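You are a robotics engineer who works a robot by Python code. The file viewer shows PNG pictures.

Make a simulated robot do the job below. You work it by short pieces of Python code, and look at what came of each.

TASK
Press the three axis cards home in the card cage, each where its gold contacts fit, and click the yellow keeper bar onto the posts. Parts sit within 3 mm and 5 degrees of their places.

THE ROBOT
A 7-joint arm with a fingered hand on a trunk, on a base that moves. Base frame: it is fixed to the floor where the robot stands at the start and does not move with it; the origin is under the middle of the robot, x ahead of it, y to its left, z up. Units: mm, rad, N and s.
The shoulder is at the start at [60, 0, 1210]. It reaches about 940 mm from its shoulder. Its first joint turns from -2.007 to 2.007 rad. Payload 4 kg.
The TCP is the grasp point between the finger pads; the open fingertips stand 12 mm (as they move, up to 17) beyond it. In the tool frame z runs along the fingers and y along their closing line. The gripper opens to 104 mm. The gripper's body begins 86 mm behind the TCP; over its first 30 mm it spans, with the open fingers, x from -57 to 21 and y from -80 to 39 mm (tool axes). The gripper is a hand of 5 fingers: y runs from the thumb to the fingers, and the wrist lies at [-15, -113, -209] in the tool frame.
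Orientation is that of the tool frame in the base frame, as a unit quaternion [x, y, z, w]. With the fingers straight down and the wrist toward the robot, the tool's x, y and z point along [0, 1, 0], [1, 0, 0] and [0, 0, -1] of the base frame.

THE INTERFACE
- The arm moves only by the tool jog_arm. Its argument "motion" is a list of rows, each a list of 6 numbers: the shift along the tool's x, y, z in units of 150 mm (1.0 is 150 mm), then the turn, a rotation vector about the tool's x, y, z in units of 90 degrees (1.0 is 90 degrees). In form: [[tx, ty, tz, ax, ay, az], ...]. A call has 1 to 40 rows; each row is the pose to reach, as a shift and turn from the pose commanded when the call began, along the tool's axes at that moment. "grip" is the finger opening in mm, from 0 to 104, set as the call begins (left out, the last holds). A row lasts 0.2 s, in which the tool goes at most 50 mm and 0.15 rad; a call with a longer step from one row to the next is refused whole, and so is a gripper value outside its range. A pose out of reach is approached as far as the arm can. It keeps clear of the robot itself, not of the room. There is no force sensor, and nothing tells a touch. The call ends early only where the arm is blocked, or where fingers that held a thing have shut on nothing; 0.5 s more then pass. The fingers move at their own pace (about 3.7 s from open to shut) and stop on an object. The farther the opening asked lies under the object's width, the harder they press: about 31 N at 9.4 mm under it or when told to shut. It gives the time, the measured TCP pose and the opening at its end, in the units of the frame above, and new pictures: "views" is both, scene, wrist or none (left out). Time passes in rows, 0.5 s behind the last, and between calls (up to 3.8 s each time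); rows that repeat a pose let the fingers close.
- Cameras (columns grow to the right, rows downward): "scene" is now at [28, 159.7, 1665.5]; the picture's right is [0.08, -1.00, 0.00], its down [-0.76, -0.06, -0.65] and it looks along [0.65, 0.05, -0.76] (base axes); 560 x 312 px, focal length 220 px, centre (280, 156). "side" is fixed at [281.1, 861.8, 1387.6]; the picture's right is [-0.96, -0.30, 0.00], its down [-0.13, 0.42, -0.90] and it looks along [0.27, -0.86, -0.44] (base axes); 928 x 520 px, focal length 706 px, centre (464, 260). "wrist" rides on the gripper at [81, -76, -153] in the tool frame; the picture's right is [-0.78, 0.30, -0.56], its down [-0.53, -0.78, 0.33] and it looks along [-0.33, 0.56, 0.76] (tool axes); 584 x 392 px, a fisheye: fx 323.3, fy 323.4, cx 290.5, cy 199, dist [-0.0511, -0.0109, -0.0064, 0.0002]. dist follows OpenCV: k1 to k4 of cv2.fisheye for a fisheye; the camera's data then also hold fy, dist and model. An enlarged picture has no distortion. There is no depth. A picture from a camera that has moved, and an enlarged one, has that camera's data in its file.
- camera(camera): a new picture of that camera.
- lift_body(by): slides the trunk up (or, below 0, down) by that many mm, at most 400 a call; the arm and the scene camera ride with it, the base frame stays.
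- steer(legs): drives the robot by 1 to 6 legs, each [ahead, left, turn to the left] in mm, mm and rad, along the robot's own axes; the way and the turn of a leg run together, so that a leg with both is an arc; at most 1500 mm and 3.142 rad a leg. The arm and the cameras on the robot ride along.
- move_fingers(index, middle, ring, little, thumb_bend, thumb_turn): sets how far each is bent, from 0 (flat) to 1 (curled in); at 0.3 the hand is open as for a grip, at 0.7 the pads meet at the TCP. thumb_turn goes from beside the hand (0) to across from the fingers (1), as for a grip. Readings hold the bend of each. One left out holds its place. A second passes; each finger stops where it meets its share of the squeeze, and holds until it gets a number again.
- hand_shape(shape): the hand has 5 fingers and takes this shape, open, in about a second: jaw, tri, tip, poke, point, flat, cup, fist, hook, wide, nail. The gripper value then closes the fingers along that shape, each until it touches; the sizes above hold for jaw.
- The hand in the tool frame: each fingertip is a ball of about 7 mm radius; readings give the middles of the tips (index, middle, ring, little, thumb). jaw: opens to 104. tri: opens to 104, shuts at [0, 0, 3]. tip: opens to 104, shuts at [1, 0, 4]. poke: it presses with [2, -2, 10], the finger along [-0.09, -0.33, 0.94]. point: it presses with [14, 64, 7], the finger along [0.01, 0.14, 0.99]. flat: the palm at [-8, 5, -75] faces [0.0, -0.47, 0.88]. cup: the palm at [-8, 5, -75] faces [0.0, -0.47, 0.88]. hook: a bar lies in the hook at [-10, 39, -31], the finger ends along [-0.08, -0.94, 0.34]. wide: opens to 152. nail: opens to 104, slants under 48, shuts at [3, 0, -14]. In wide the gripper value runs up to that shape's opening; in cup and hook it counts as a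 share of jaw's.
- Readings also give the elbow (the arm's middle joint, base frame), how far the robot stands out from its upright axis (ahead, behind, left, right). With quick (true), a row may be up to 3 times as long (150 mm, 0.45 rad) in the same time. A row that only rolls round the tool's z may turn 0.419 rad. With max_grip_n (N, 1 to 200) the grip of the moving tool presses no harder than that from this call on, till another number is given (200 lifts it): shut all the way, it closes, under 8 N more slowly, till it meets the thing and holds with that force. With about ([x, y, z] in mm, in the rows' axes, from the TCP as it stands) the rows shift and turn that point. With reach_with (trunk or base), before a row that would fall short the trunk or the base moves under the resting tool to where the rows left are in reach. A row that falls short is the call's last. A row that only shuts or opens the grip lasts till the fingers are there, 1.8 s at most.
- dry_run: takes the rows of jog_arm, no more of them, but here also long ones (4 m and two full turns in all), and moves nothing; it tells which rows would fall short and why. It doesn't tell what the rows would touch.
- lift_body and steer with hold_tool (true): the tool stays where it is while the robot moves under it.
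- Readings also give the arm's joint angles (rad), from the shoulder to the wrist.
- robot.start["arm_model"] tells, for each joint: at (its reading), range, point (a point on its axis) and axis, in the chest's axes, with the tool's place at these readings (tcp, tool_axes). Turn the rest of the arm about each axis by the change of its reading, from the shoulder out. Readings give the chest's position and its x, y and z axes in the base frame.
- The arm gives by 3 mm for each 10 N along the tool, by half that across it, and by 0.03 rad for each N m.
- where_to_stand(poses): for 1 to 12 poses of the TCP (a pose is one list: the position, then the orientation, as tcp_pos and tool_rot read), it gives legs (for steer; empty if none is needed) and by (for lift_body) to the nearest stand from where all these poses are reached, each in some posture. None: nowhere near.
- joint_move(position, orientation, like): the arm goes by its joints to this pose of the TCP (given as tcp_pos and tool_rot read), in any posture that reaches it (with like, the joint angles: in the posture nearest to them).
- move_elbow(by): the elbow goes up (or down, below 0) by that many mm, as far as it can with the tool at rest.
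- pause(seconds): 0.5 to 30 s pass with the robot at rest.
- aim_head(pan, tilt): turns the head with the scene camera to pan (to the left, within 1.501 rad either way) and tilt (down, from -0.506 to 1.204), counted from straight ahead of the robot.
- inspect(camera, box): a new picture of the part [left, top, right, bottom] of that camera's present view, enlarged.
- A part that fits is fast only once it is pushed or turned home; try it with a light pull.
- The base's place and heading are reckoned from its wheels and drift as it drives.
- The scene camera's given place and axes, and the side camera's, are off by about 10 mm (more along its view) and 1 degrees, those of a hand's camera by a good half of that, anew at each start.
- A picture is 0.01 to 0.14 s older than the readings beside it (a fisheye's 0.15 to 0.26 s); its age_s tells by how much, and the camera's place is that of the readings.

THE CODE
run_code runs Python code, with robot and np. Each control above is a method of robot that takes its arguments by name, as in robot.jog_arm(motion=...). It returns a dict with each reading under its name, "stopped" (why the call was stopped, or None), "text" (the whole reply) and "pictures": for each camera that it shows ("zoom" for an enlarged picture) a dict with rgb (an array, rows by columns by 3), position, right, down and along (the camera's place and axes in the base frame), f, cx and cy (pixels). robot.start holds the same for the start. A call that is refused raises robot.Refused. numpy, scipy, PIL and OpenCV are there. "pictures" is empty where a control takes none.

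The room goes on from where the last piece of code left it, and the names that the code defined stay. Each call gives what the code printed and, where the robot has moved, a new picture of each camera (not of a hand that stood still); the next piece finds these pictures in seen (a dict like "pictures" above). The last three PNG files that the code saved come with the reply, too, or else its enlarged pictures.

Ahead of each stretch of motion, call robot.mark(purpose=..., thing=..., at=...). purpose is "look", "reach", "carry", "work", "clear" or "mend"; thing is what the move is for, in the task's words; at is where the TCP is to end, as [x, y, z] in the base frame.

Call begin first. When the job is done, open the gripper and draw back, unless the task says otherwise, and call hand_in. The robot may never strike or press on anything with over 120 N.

Request:
begin()

```text
The code runs in /workdir/runs/start0.
t: 0.0
tcp_pos: [425.5, -197.7, 1173.1]
tool_rot: [0.707, 0.707, 0.001, 0.001]
grip_width: 103.7
shape: jaw
bend: [0.3, 0.3, 0.3, 0.3, 0.3, 0.97]
fingertips: [[6.0, 58.3, 3.0], [-11.3, 58.9, 3.6], [-27.6, 58.4, 0.4], [-43.1, 56.8, -18.5], [-0.3, -58.9, 2.6]]
joint angles: [0.852, 0.079, 0.155, 2.023, 0.684, 0.637, -1.176]
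elbow: [77.1, -20.0, 1557.2]
trunk travel left (down, up): [-790.0, 200.0]
robot x, y, heading: [-3.3, 1.4, -0.002]
stands out: [502.0, 276.0, 276.0, 276.0]
chest position: [1.2, 1.3, 1210.5]
chest axes: [[1.0, 0.0, -0.0007], [0.0, 1.0, -0.0001], [0.0007, 0.0001, 1.0]]
head pan, tilt: [0.077, 0.866]
at 0 s; pictures: scene, wrist, side
```

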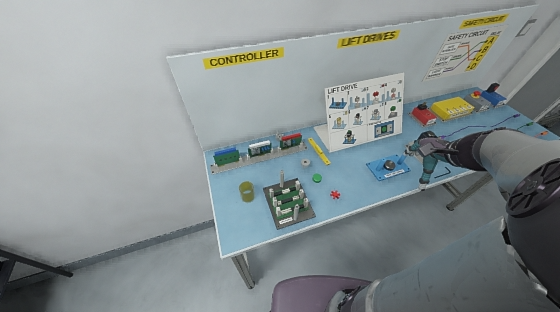

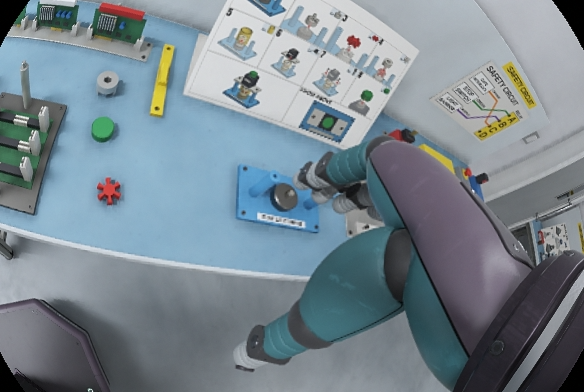

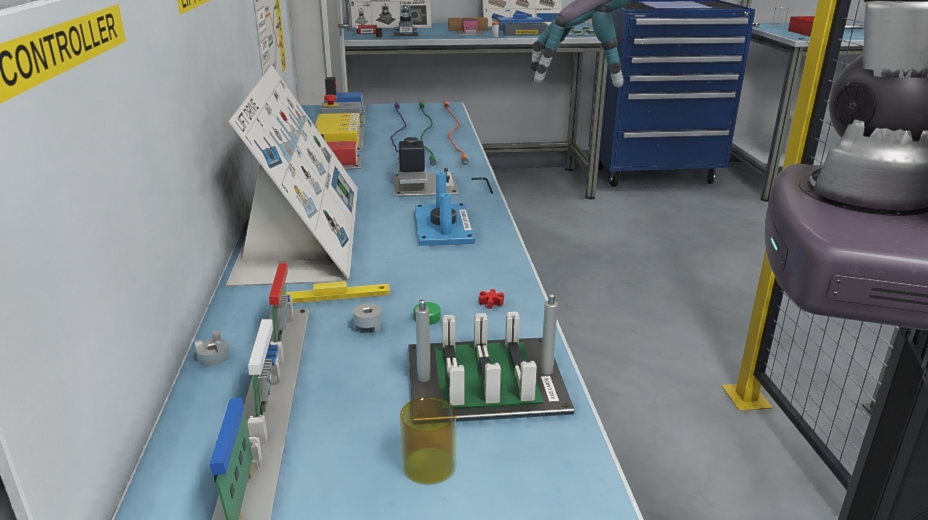

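```python
from PIL import Image
import json
print(robot.start.keys())
print(robot.start['arm_model'])
for k,v in robot.start['pictures'].items():
    print(k,{a:b for a,b in v.items() if a!='rgb'})
r1=robot.inspect(camera='scene',box=[200,120,340,200])
r2=robot.inspect(camera='scene',box=[245,160,338,235])
r3=robot.inspect(camera='side',box=[390,270,600,430])
for i,r in enumerate((r1,r2,r3)):
    p=r['pictures']['zoom'];print(p['rgb'].shape,{a:b for a,b in p.items() if a!='rgb'})
```

```text
dict_keys(['stopped', 'text', 't', 'tcp_pos', 'tool_rot', 'grip_width', 'shape', 'bend', 'fingertips', 'joint angles', 'elbow', 'trunk travel left (down, up)', 'robot x, y, heading', 'stands out', 'chest position', 'chest axes', 'head pan, tilt', 'pictures', 'arm_model'])
{'at': [0.85137, 0.07819, 0.15533, 2.02196, 0.68487, 0.63757, -1.17635], 'range': [[-1.95477, 1.95477], [-0.31416, 2.70526], [-2.56563, 2.56563], [0.03491, 2.6529], [-2.86234, 2.86234], [-2.00713, 2.00713], [-3.00197, 3.00197]], 'point': [[59.2, -0.1, -99.8], [59.2, -0.1, 0.2], [64.5, -6.3, 104.8], [76.9, -20.7, 349.1], [151.6, -82.3, 292.7], [310.3, -213.0, 172.8], [352.4, -213.0, 116.9]], 'axis': [[0.0007, 0.0001, -1.0], [0.7522, 0.6589, 0.0006], [0.0507, -0.0588, 0.997], [0.6415, 0.767, 0.0126], [0.6667, -0.5493, -0.5037], [0.7369, 0.3843, 0.5561], [0.6024, 0.0002, -0.7982]], 'slides': [False, False, False, False, False, False, False], 'tcp': [423.9, -198.0, -36.4], 'tool_axes': [[-0.0001, 1.0, 0.0001], [1.0, 0.0001, 0.0007], [0.0007, 0.0001, -1.0]]}
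scene {'position': array([  28. ,  159.7, 1665.5]), 'right': array([ 7.670e-02, -9.971e-01,  1.000e-04]), 'down': array([-0.7594, -0.0584, -0.648 ]), 'along': array([ 0.6461,  0.0496, -0.7616]), 'f': 220.5, 'cx': 280.0, 'cy': 156.0, 'age_s': 0.127}
wrist {'position': array([ 349.5, -116. , 1326.4]), 'right': array([ 0.2975, -0.7765,  0.5553]), 'down': array([-0.7767, -0.5351, -0.3321]), 'along': array([ 0.5552, -0.3325, -0.7624]), 'f': 323.3, 'cx': 290.5, 'cy': 199.0, 'fy': 323.4, 'dist': array([-0.0511, -0.0109, -0.0064,  0.0002]), 'model': 'fisheye', 'age_s': 0.207}
side {'position': array([ 281.1,  861.8, 1387.6]), 'right': array([-0.9551, -0.2964,  0.    ]), 'down': array([-0.1293,  0.4166, -0.8999]), 'along': array([ 0.2667, -0.8594, -0.4362]), 'f': 706.3, 'cx': 464.0, 'cy': 260.0, 'age_s': 0.122}
(312, 560, 3) {'position': array([  28. ,  159.7, 1665.5]), 'right': array([ 7.670e-02, -9.971e-01,  1.000e-04]), 'down': array([-0.7594, -0.0584, -0.648 ]), 'along': array([ 0.6461,  0.0496, -0.7616]), 'f': 859.8, 'cx': 319.0, 'cy': 140.4, 'age_s': 0.127}
(312, 560, 3) {'position': array([  28. ,  159.7, 1665.5]), 'right': array([ 7.670e-02, -9.971e-01,  1.000e-04]), 'down': array([-0.7594, -0.0584, -0.648 ]), 'along': array([ 0.6461,  0.0496, -0.7616]), 'f': 917.2, 'cx': 232.2, 'cy': -16.6, 'age_s': 0.127}
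(520, 928, 3) {'position': array([ 281.1,  861.8, 1387.6]), 'right': array([-0.9551, -0.2964,  0.    ]), 'down': array([-0.1293,  0.4166, -0.8999]), 'along': array([ 0.2667, -0.8594, -0.4362]), 'f': 2295.5, 'cx': 363.2, 'cy': -32.5, 'age_s': 0.122}
at 0 s; pictures: 002_zoom.png, 003_zoom.png, 004_zoom.png
```

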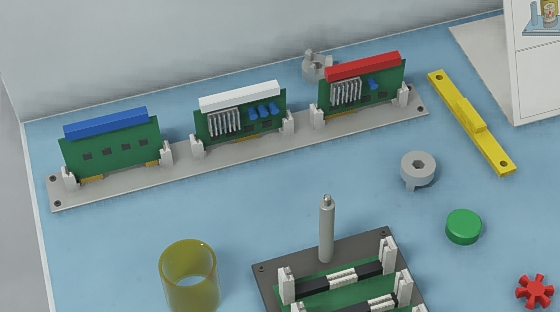

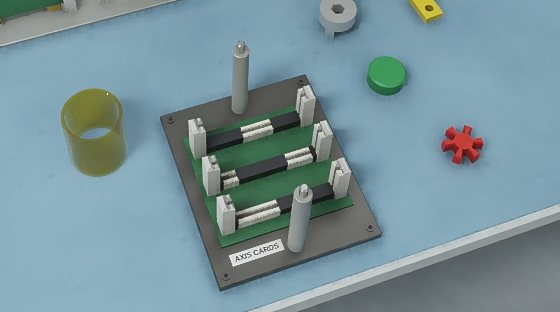

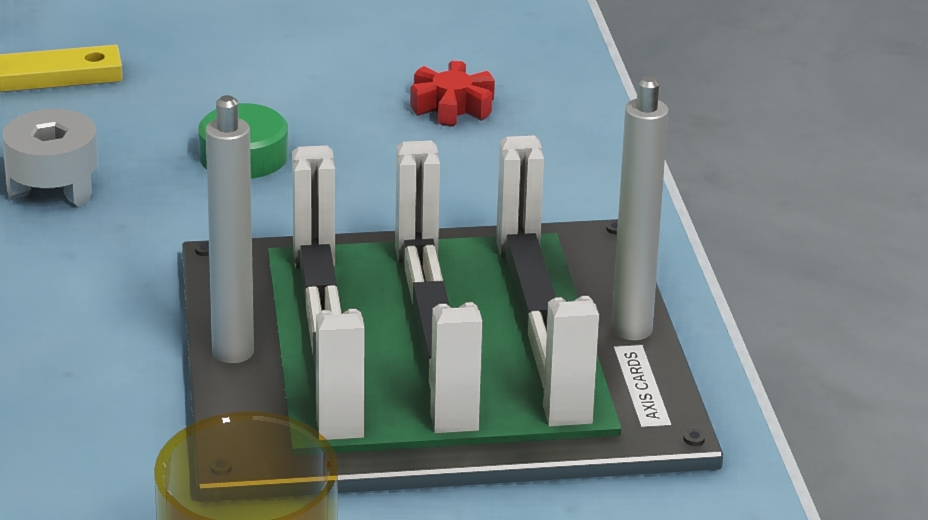

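```python
Z={}
def zoom(cam,box,name=None,scale=1):
    r=robot.inspect(camera=cam,box=box);p=r['pictures']['zoom']
    if name:
        Z[name]=p
        im=Image.fromarray(p['rgb'])
        if scale!=1: im=im.resize((int(im.width*scale),int(im.height*scale)),Image.LANCZOS)
        im.save(name+'.png')
    return p
p=zoom('scene',[208,142,248,172],'s_blue',2)
p=zoom('scene',[240,136,280,164],'s_white',2)
p=zoom('scene',[272,128,312,156],'s_red',2)
print({a:b for a,b in p.items() if a!='rgb'})
```

```text
{'position': array([  28. ,  159.7, 1665.5]), 'right': array([ 7.670e-02, -9.971e-01,  1.000e-04]), 'down': array([-0.7594, -0.0584, -0.648 ]), 'along': array([ 0.6461,  0.0496, -0.7616]), 'f': 2456.7, 'cx': 146.3, 'cy': 312.0, 'age_s': 0.127}
at 0 s; pictures: s_blue.png, s_white.png, s_red.png
```

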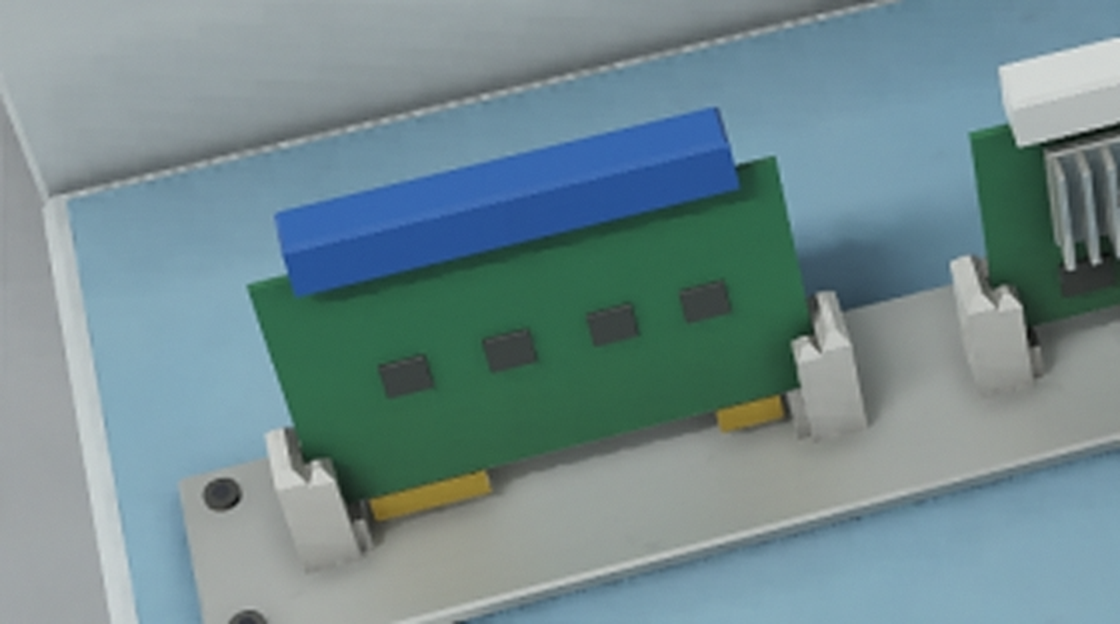

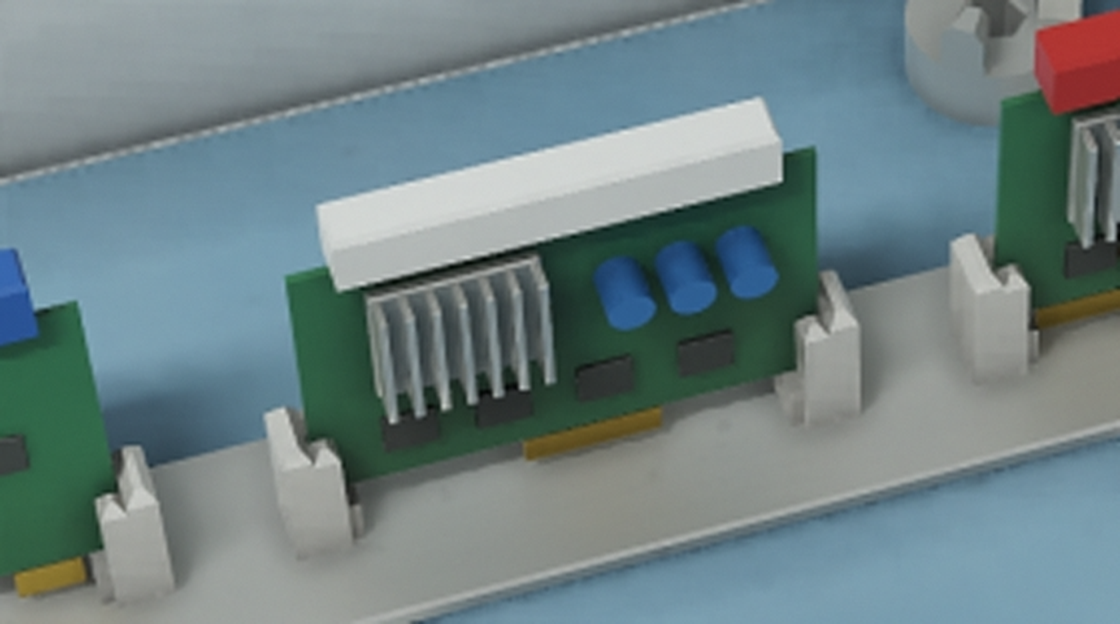

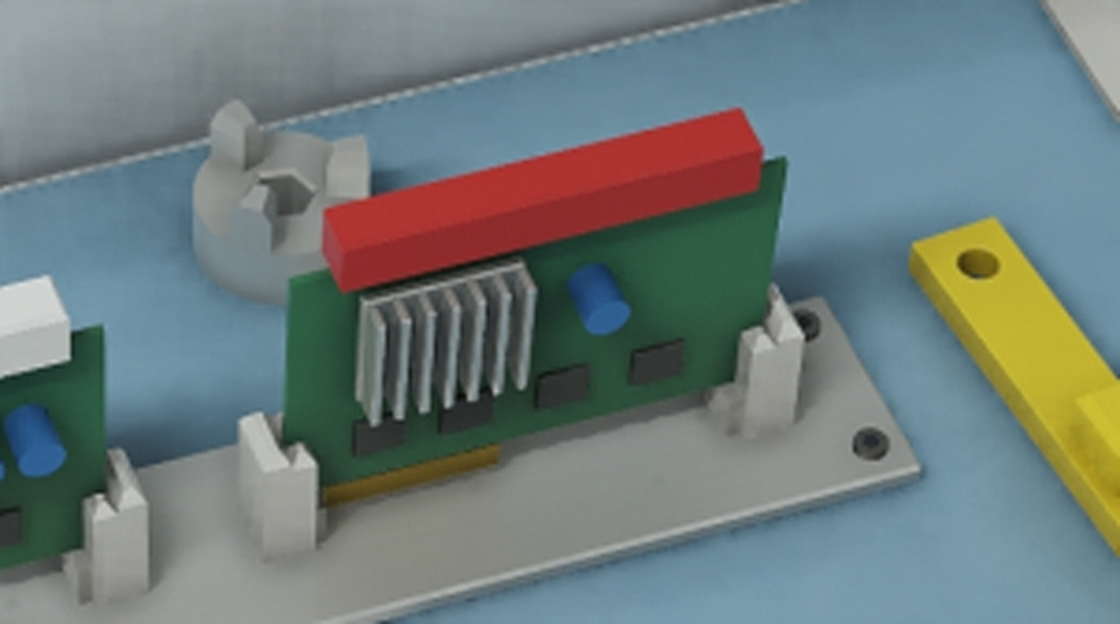

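```python
p=zoom('scene',[266,176,314,222],'s_cage',2)
p=zoom('scene',[298,134,340,168],'s_bar',2)
p=zoom('side',[180,250,400,520],'d_rack',1)
```

```text
at 0 s; pictures: s_cage.png, s_bar.png, d_rack.png
```

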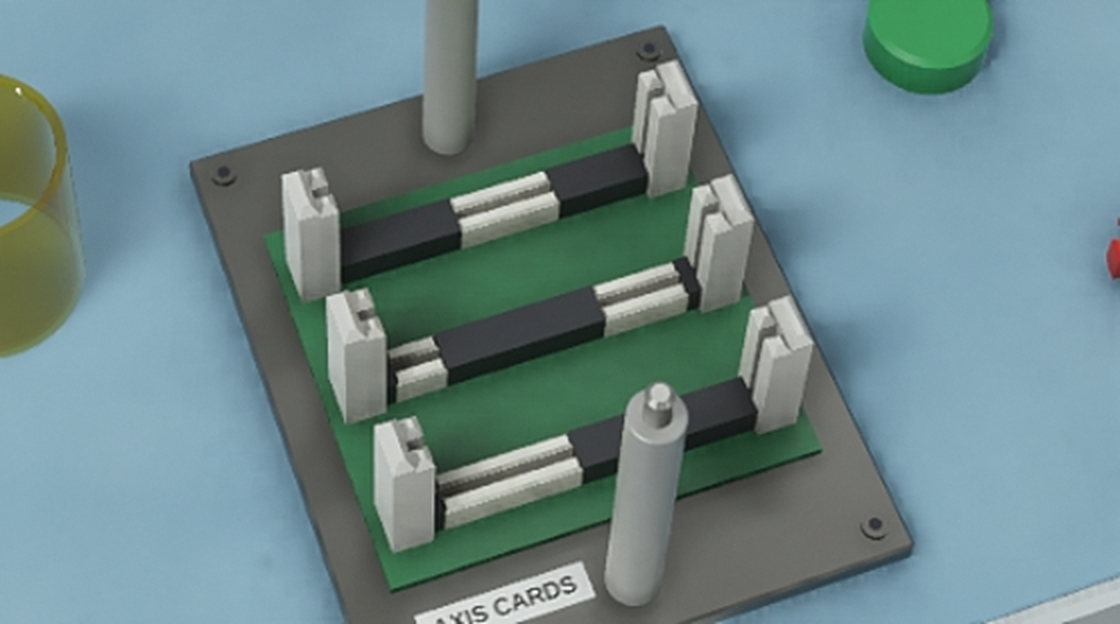

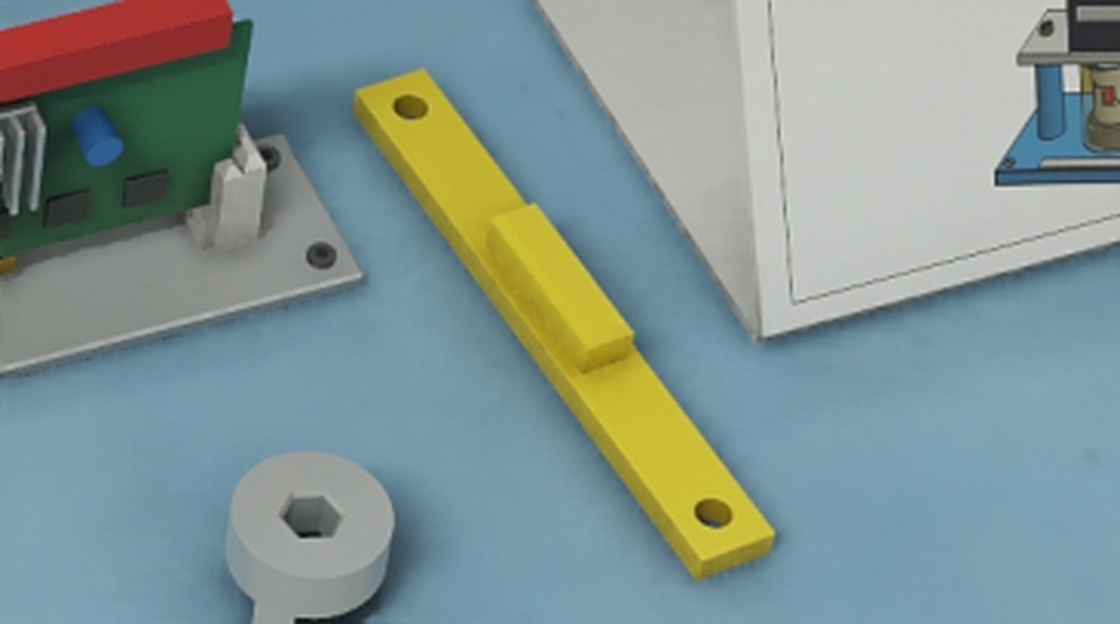

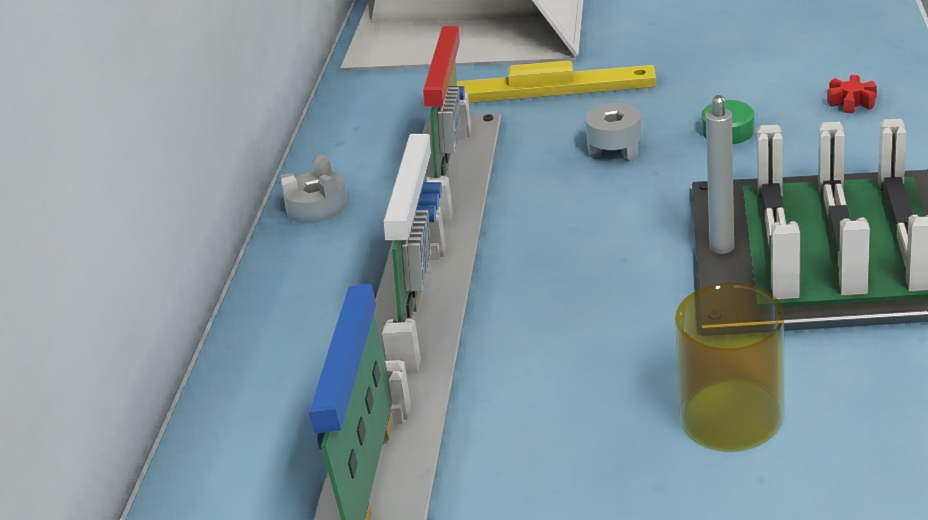

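```python
from scipy.spatial.transform import Rotation as Rot
np.set_printoptions(precision=2,suppress=True,linewidth=160)
def ray(p,u,v,scale=1):
    u=u/scale;v=v/scale
    d=p['right']*(u-p['cx'])/p['f']+p['down']*(v-p['cy'])/p['f']+p['along']
    return np.array(p['position'],float),d/np.linalg.norm(d)
def tri(rays):
    A=np.zeros((3,3));b=np.zeros(3)
    for o,d in rays:
        M=np.eye(3)-np.outer(d,d);A+=M;b+=M@o
    x=np.linalg.solve(A,b)
    return x,[round(float(np.linalg.norm(np.cross(x-o,d))),1) for o,d in rays]
Z['d_cage']=r3['pictures']['zoom'];Z['s_cage0']=r2['pictures']['zoom']
pairs={'pinN':(('s_cage',660,396,2),('d_cage',649,79,1)),
'pinF':(('s_cage0',240,44,1),('d_cage',227,99,1)),
'scrFL':(('s_cage',223,173,2),('d_cage',220,465,1)),
'scrFR':(('s_cage',649,48,2),('d_cage',203,248,1)),
'scrNR':(('s_cage',875,524,2),('d_cage',615,226,1)),
'scrNL':(('s_cage0',226,276,1),('d_cage',694,436,1)),
'holeN':(('s_bar',713,512,2),('d_cage',94,57,1)),
'blueTL':(('s_blue',284,251,2),('d_rack',336,411,1)),
'blueTR':(('s_blue',728,146,2),('d_rack',373,285,1)),
'whiteTL':(('s_white',330,247,2),('d_rack',408,222,1)),
'whiteTR':(('s_white',779,138,2),('d_rack',429,135,1)),
'redTL':(('s_red',340,251,2),('d_rack',443,89,1)),
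'redTR':(('s_red',762,150,2),('d_rack',459,27,1)),
'rscr':(('s_red',871,441,2),('d_rack',488,117,1)),
}
for k,v in pairs.items():
    print(k,*tri([ray(Z[a],b,c,s) for a,b,c,s in v]))
p=zoom('side',[510,0,660,100],'d_hand',1)
p=zoom('scene',[395,120,465,200],'s_hand',2)
p=zoom('wrist',[0,0,190,220],'w_0',2)
print({a:b for a,b in p.items() if a!='rgb'})
```

```text
pinN [396.14 127.51 983.13] [4.2, 4.2]
pinF [537.17 191.15 985.32] [3.8, 3.8]
scrFL [517.42 258.77 878.1 ] [4.0, 4.0]
scrFR [573.45 129.52 877.78] [3.5, 3.5]
scrNR [417.48  60.79 876.  ] [3.9, 3.9]
scrNL [361.66 189.79 875.61] [4.4, 4.4]
holeN [681.11  -8.6  878.2 ] [3.0, 3.0]
blueTL [612.   478.65 968.72] [2.5, 2.5]
blueTR [647.07 395.33 969.12] [2.8, 2.8]
whiteTL [662.61 339.42 967.95] [1.9, 1.9]
whiteTR [699.29 256.06 967.98] [2.6, 2.6]
redTL [720.96 203.35 968.29] [2.5, 2.5]
redTR [757.54 119.74 967.45] [2.7, 2.7]
rscr [761.54  89.51 877.97] [2.7, 2.7]
{'position': array([ 349.5, -116. , 1326.4]), 'right': array([ 0.3 , -0.78,  0.56]), 'down': array([-0.78, -0.54, -0.33]), 'along': array([ 0.56, -0.33, -0.76]), 'f': 259.9, 'cx': 557.1, 'cy': 557.1, 'age_s': 0.207}
at 0 s; pictures: d_hand.png, s_hand.png, w_0.png
```

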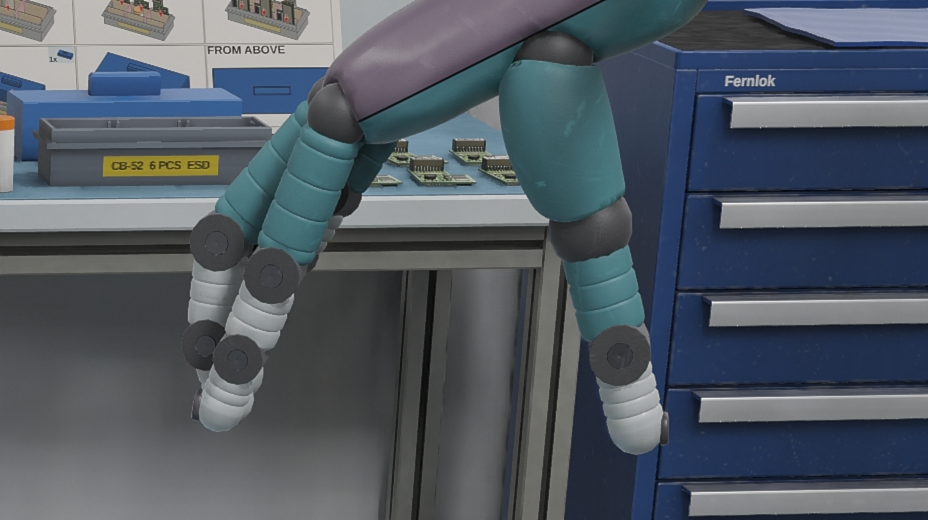

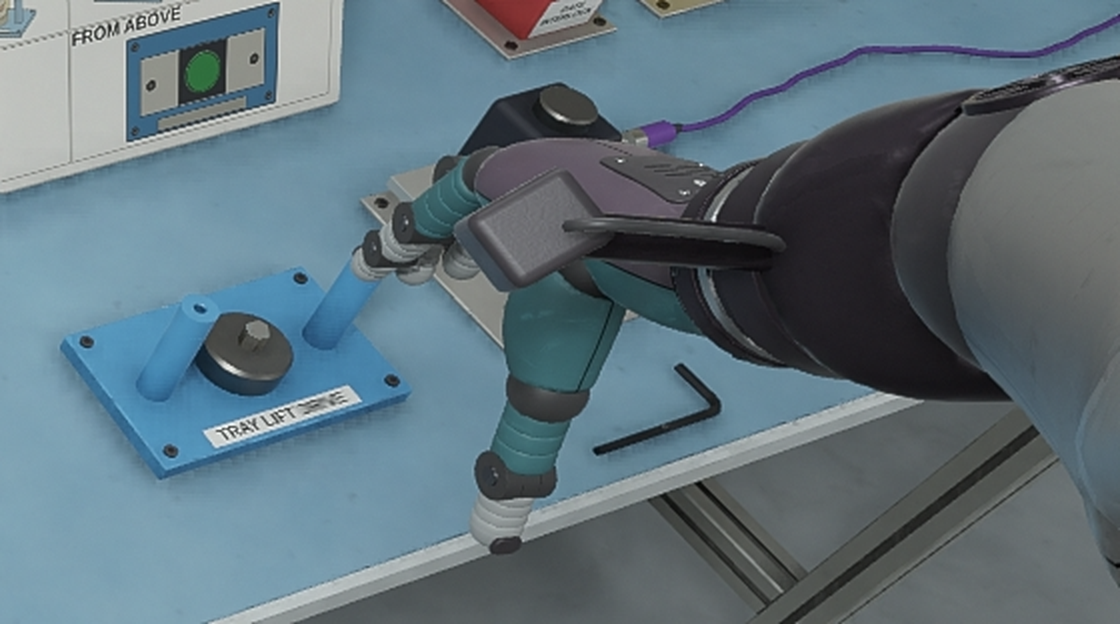

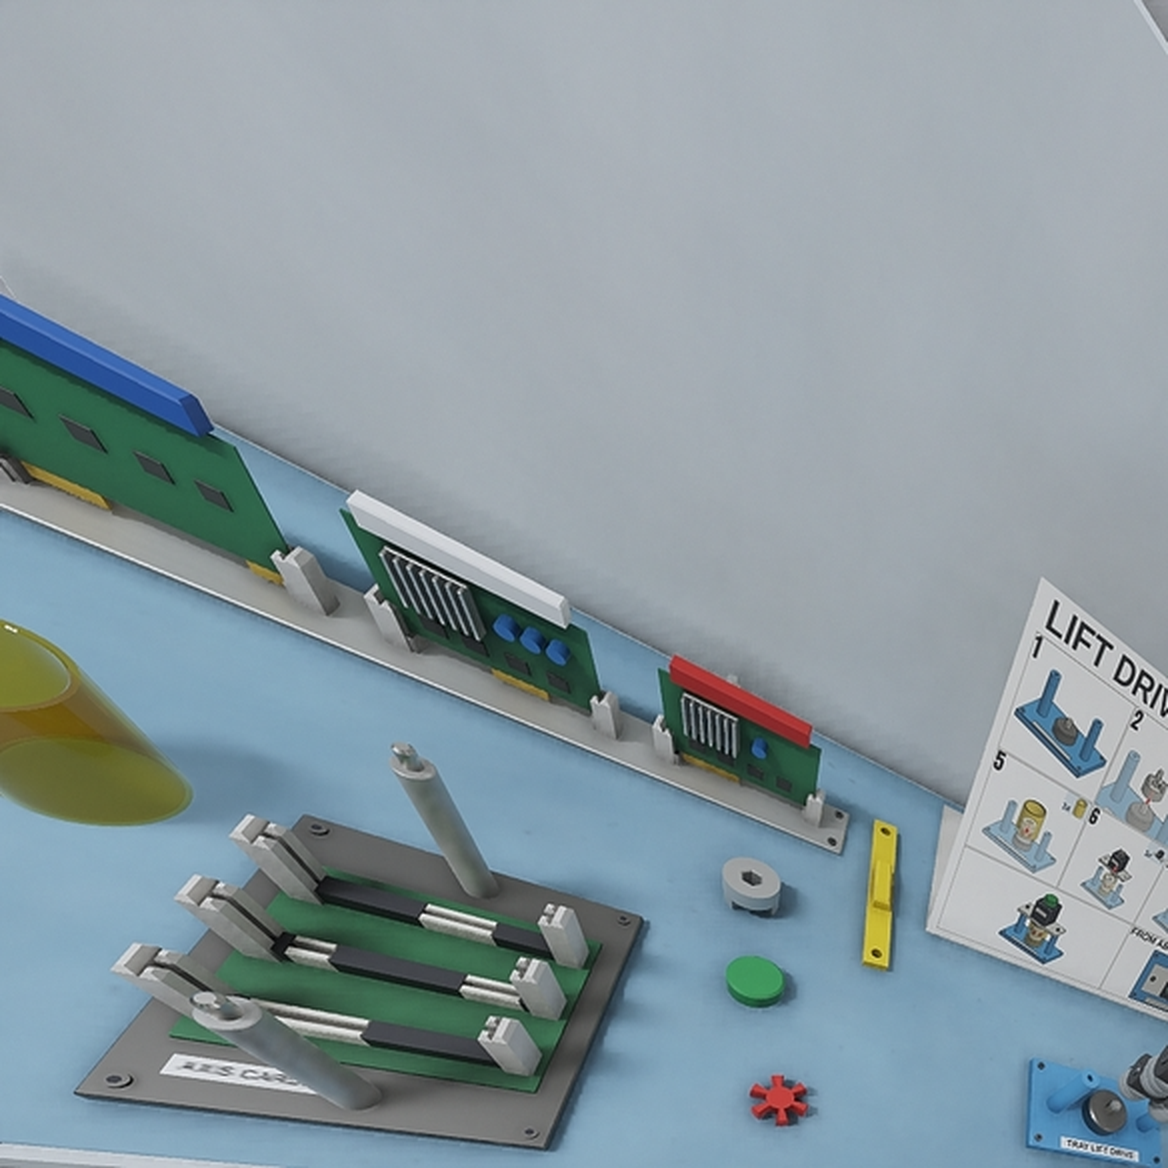

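```python
p=zoom('side',[405,285,500,345],'d_c1',1)
p=zoom('side',[480,285,580,345],'d_c2',1)
p=zoom('side',[430,350,580,420],'d_c3',1)
for k in('d_c1','d_c2','d_c3'):print(Z[k]['f'],Z[k]['cx'],Z[k]['cy'])
```

```text
6121.4 563.7 -216.7
6121.4 -108.0 -216.7
4369.7 210.3 -513.3
at 0 s; pictures: d_c1.png, d_c2.png, d_c3.png
```

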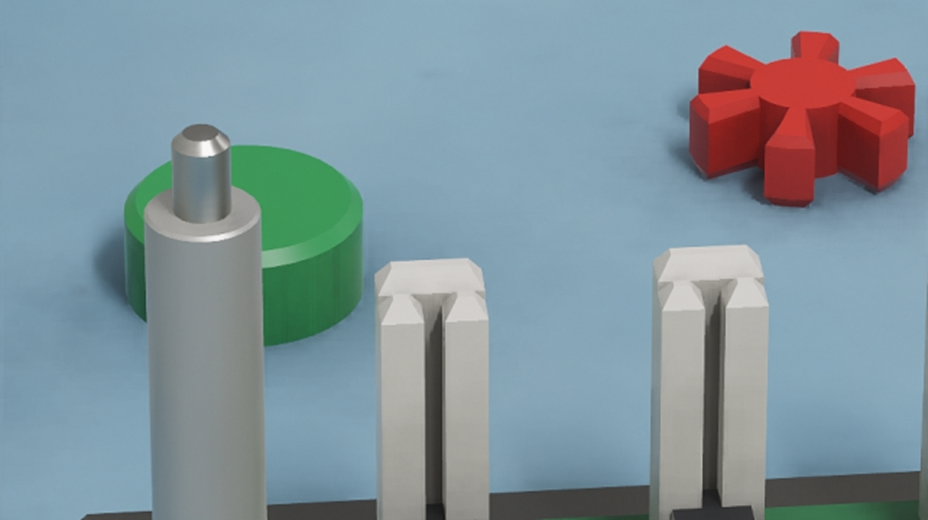

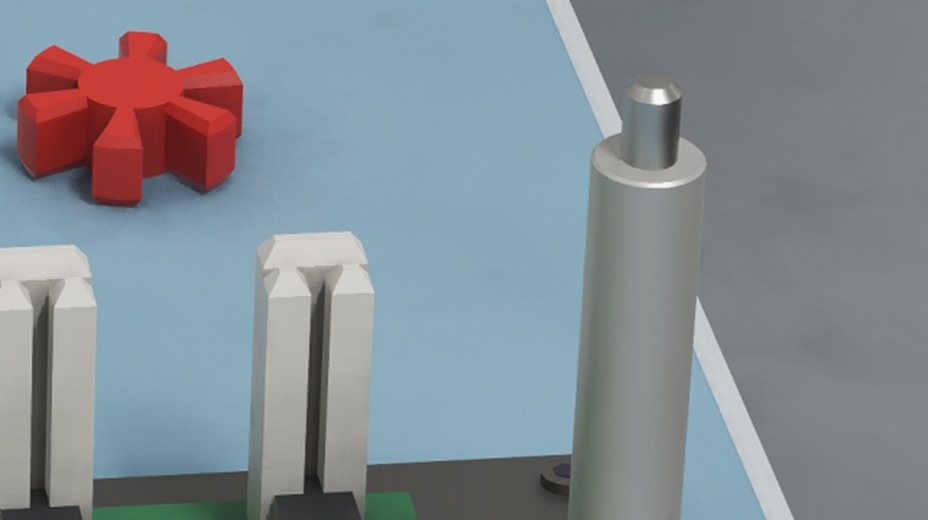

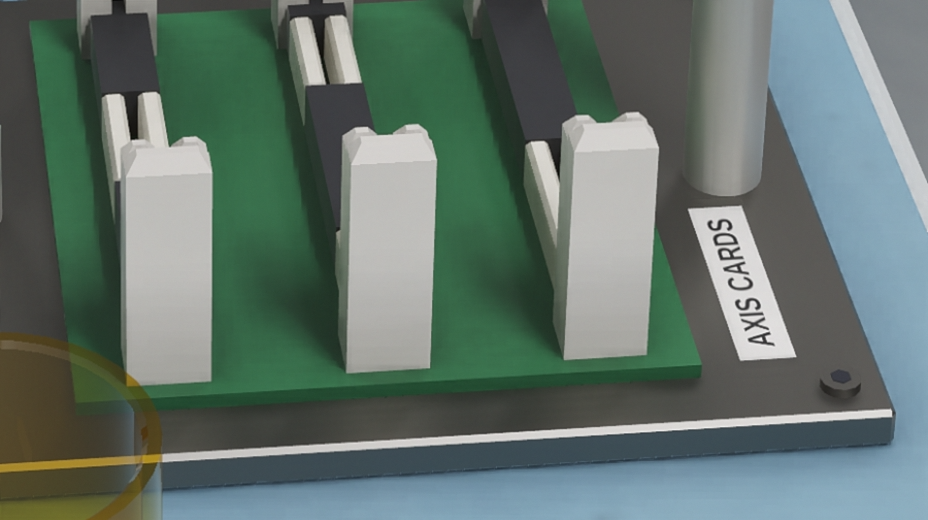

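```python
p=zoom('wrist',[0,50,90,140],'w0_a',2)
p=zoom('wrist',[80,0,180,70],'w0_b',2)
p=zoom('wrist',[0,130,90,220],'w0_c',2)
for k in('w0_a','w0_b','w0_c'):print({a:b for a,b in Z[k].items() if a!='rgb'})
```

```text
{'position': array([ 349.5, -116. , 1326.4]), 'right': array([ 0.3 , -0.78,  0.56]), 'down': array([-0.78, -0.54, -0.33]), 'along': array([ 0.56, -0.33, -0.76]), 'f': 556.9, 'cx': 1001.1, 'cy': 609.8, 'age_s': 0.207}
{'position': array([ 349.5, -116. , 1326.4]), 'right': array([ 0.3 , -0.78,  0.56]), 'down': array([-0.78, -0.54, -0.33]), 'along': array([ 0.56, -0.33, -0.76]), 'f': 914.1, 'cx': 935.0, 'cy': 938.7, 'age_s': 0.207}
{'position': array([ 349.5, -116. , 1326.4]), 'right': array([ 0.3 , -0.78,  0.56]), 'down': array([-0.78, -0.54, -0.33]), 'along': array([ 0.56, -0.33, -0.76]), 'f': 787.4, 'cx': 1164.6, 'cy': 389.6, 'age_s': 0.207}
at 0 s; pictures: w0_a.png, w0_b.png, w0_c.png
```

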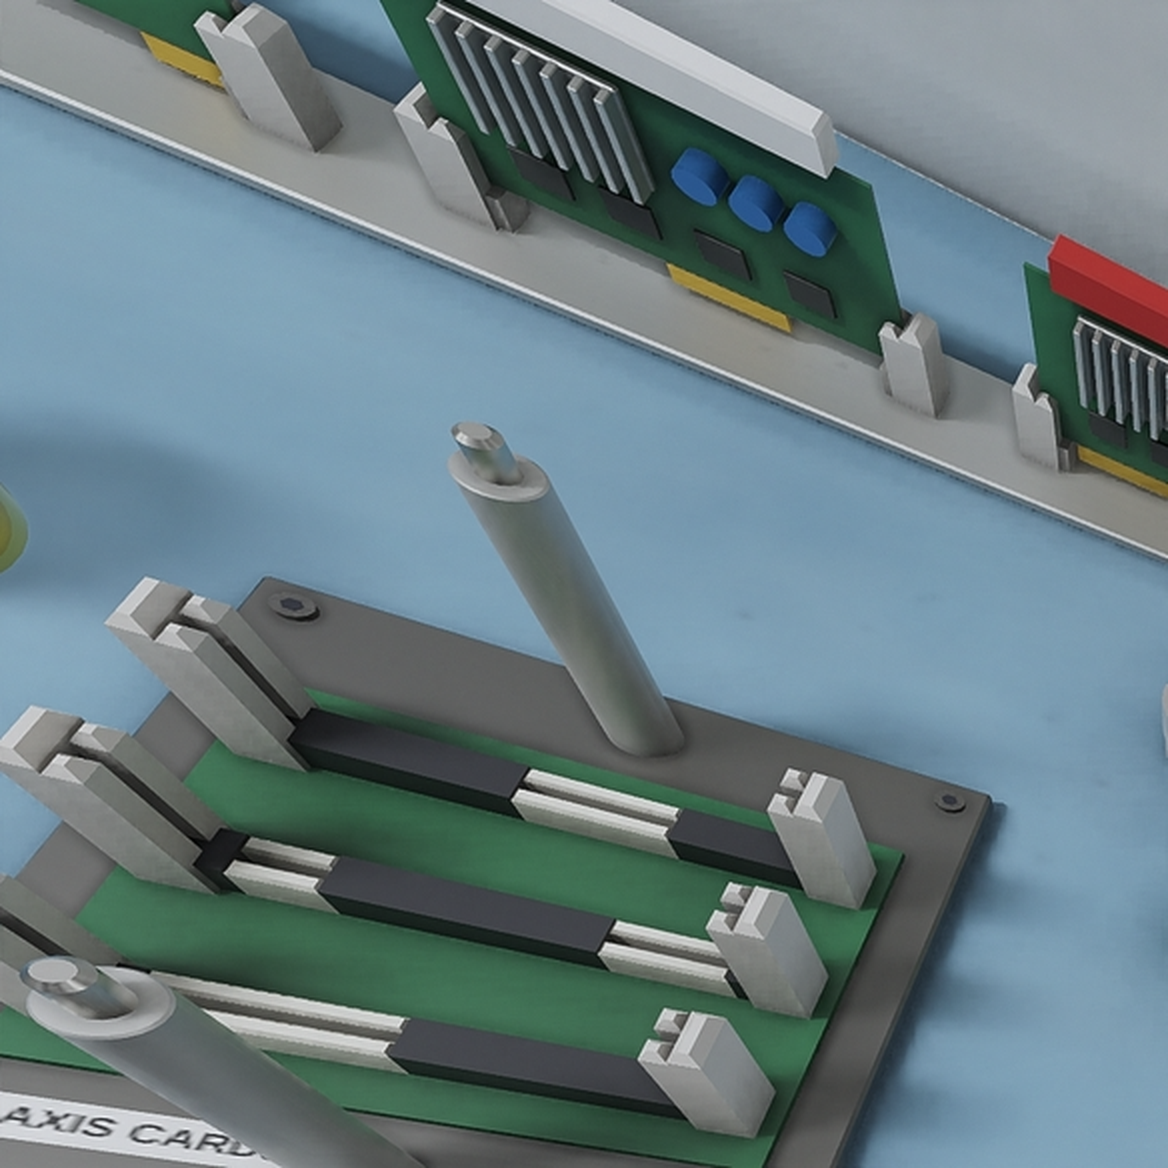

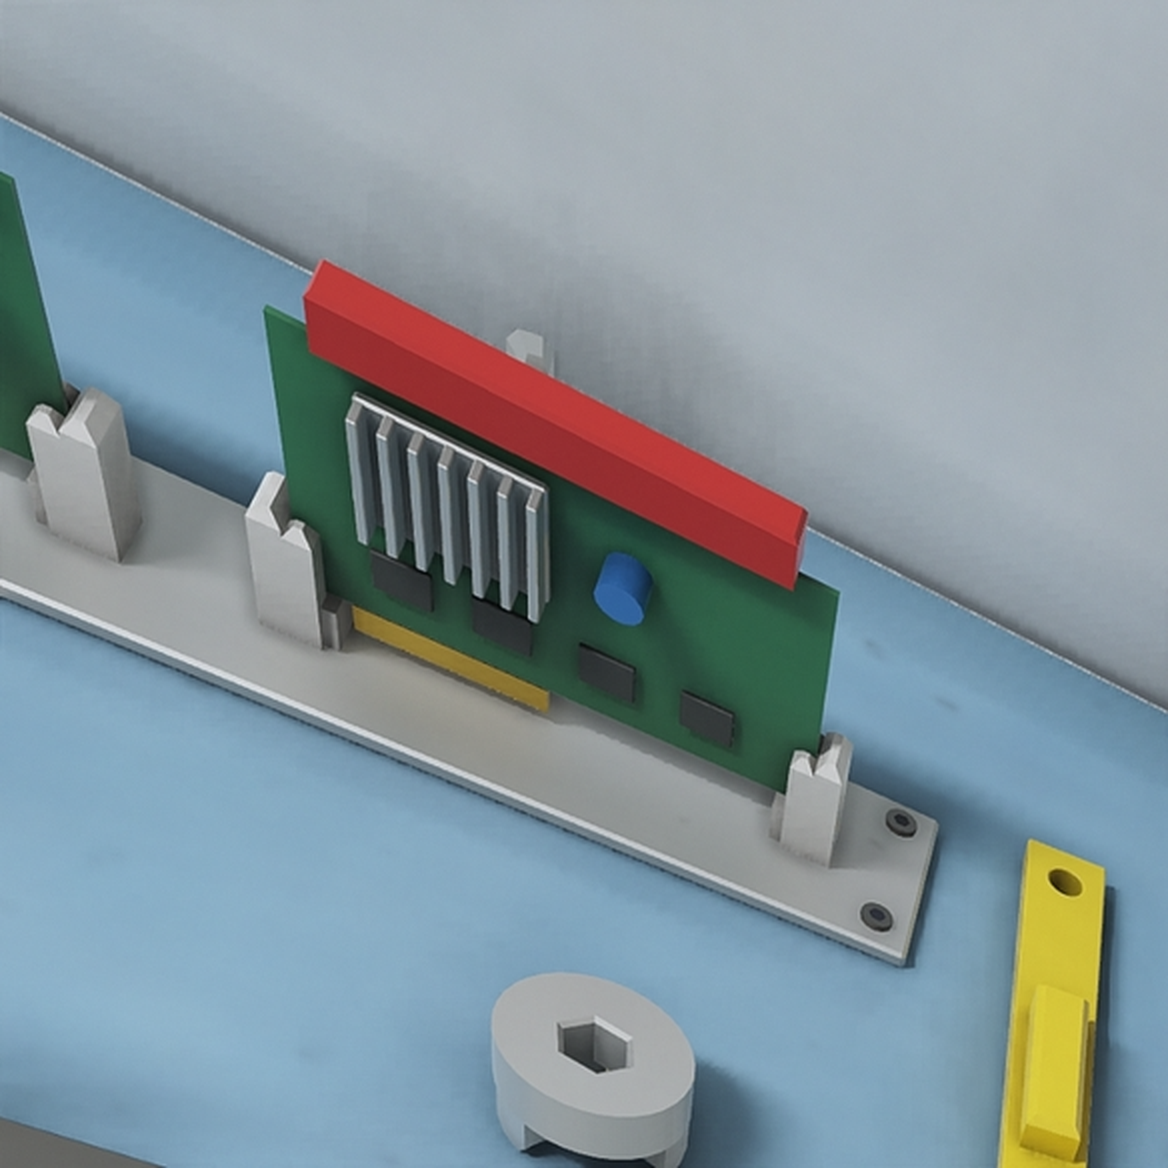

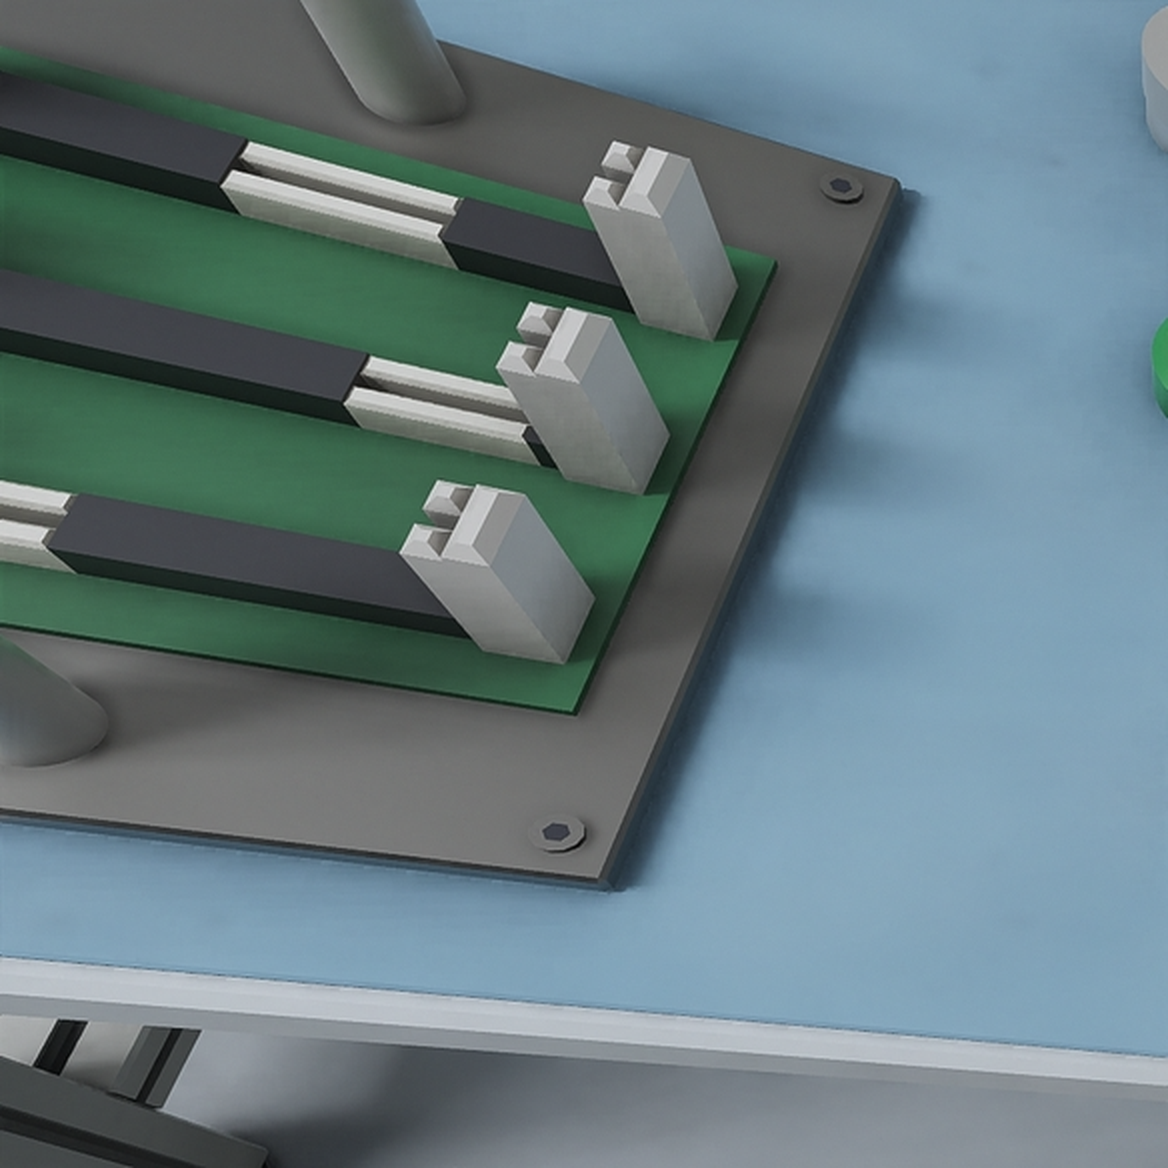

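```python
p=zoom('wrist',[215,315,295,385],'w0_th',2)
p=zoom('wrist',[285,140,375,225],'w0_fi',2)
p=zoom('side',[225,250,400,390],'d_r2',1)
```

```text
at 0 s; pictures: w0_th.png, w0_fi.png, d_r2.png
```

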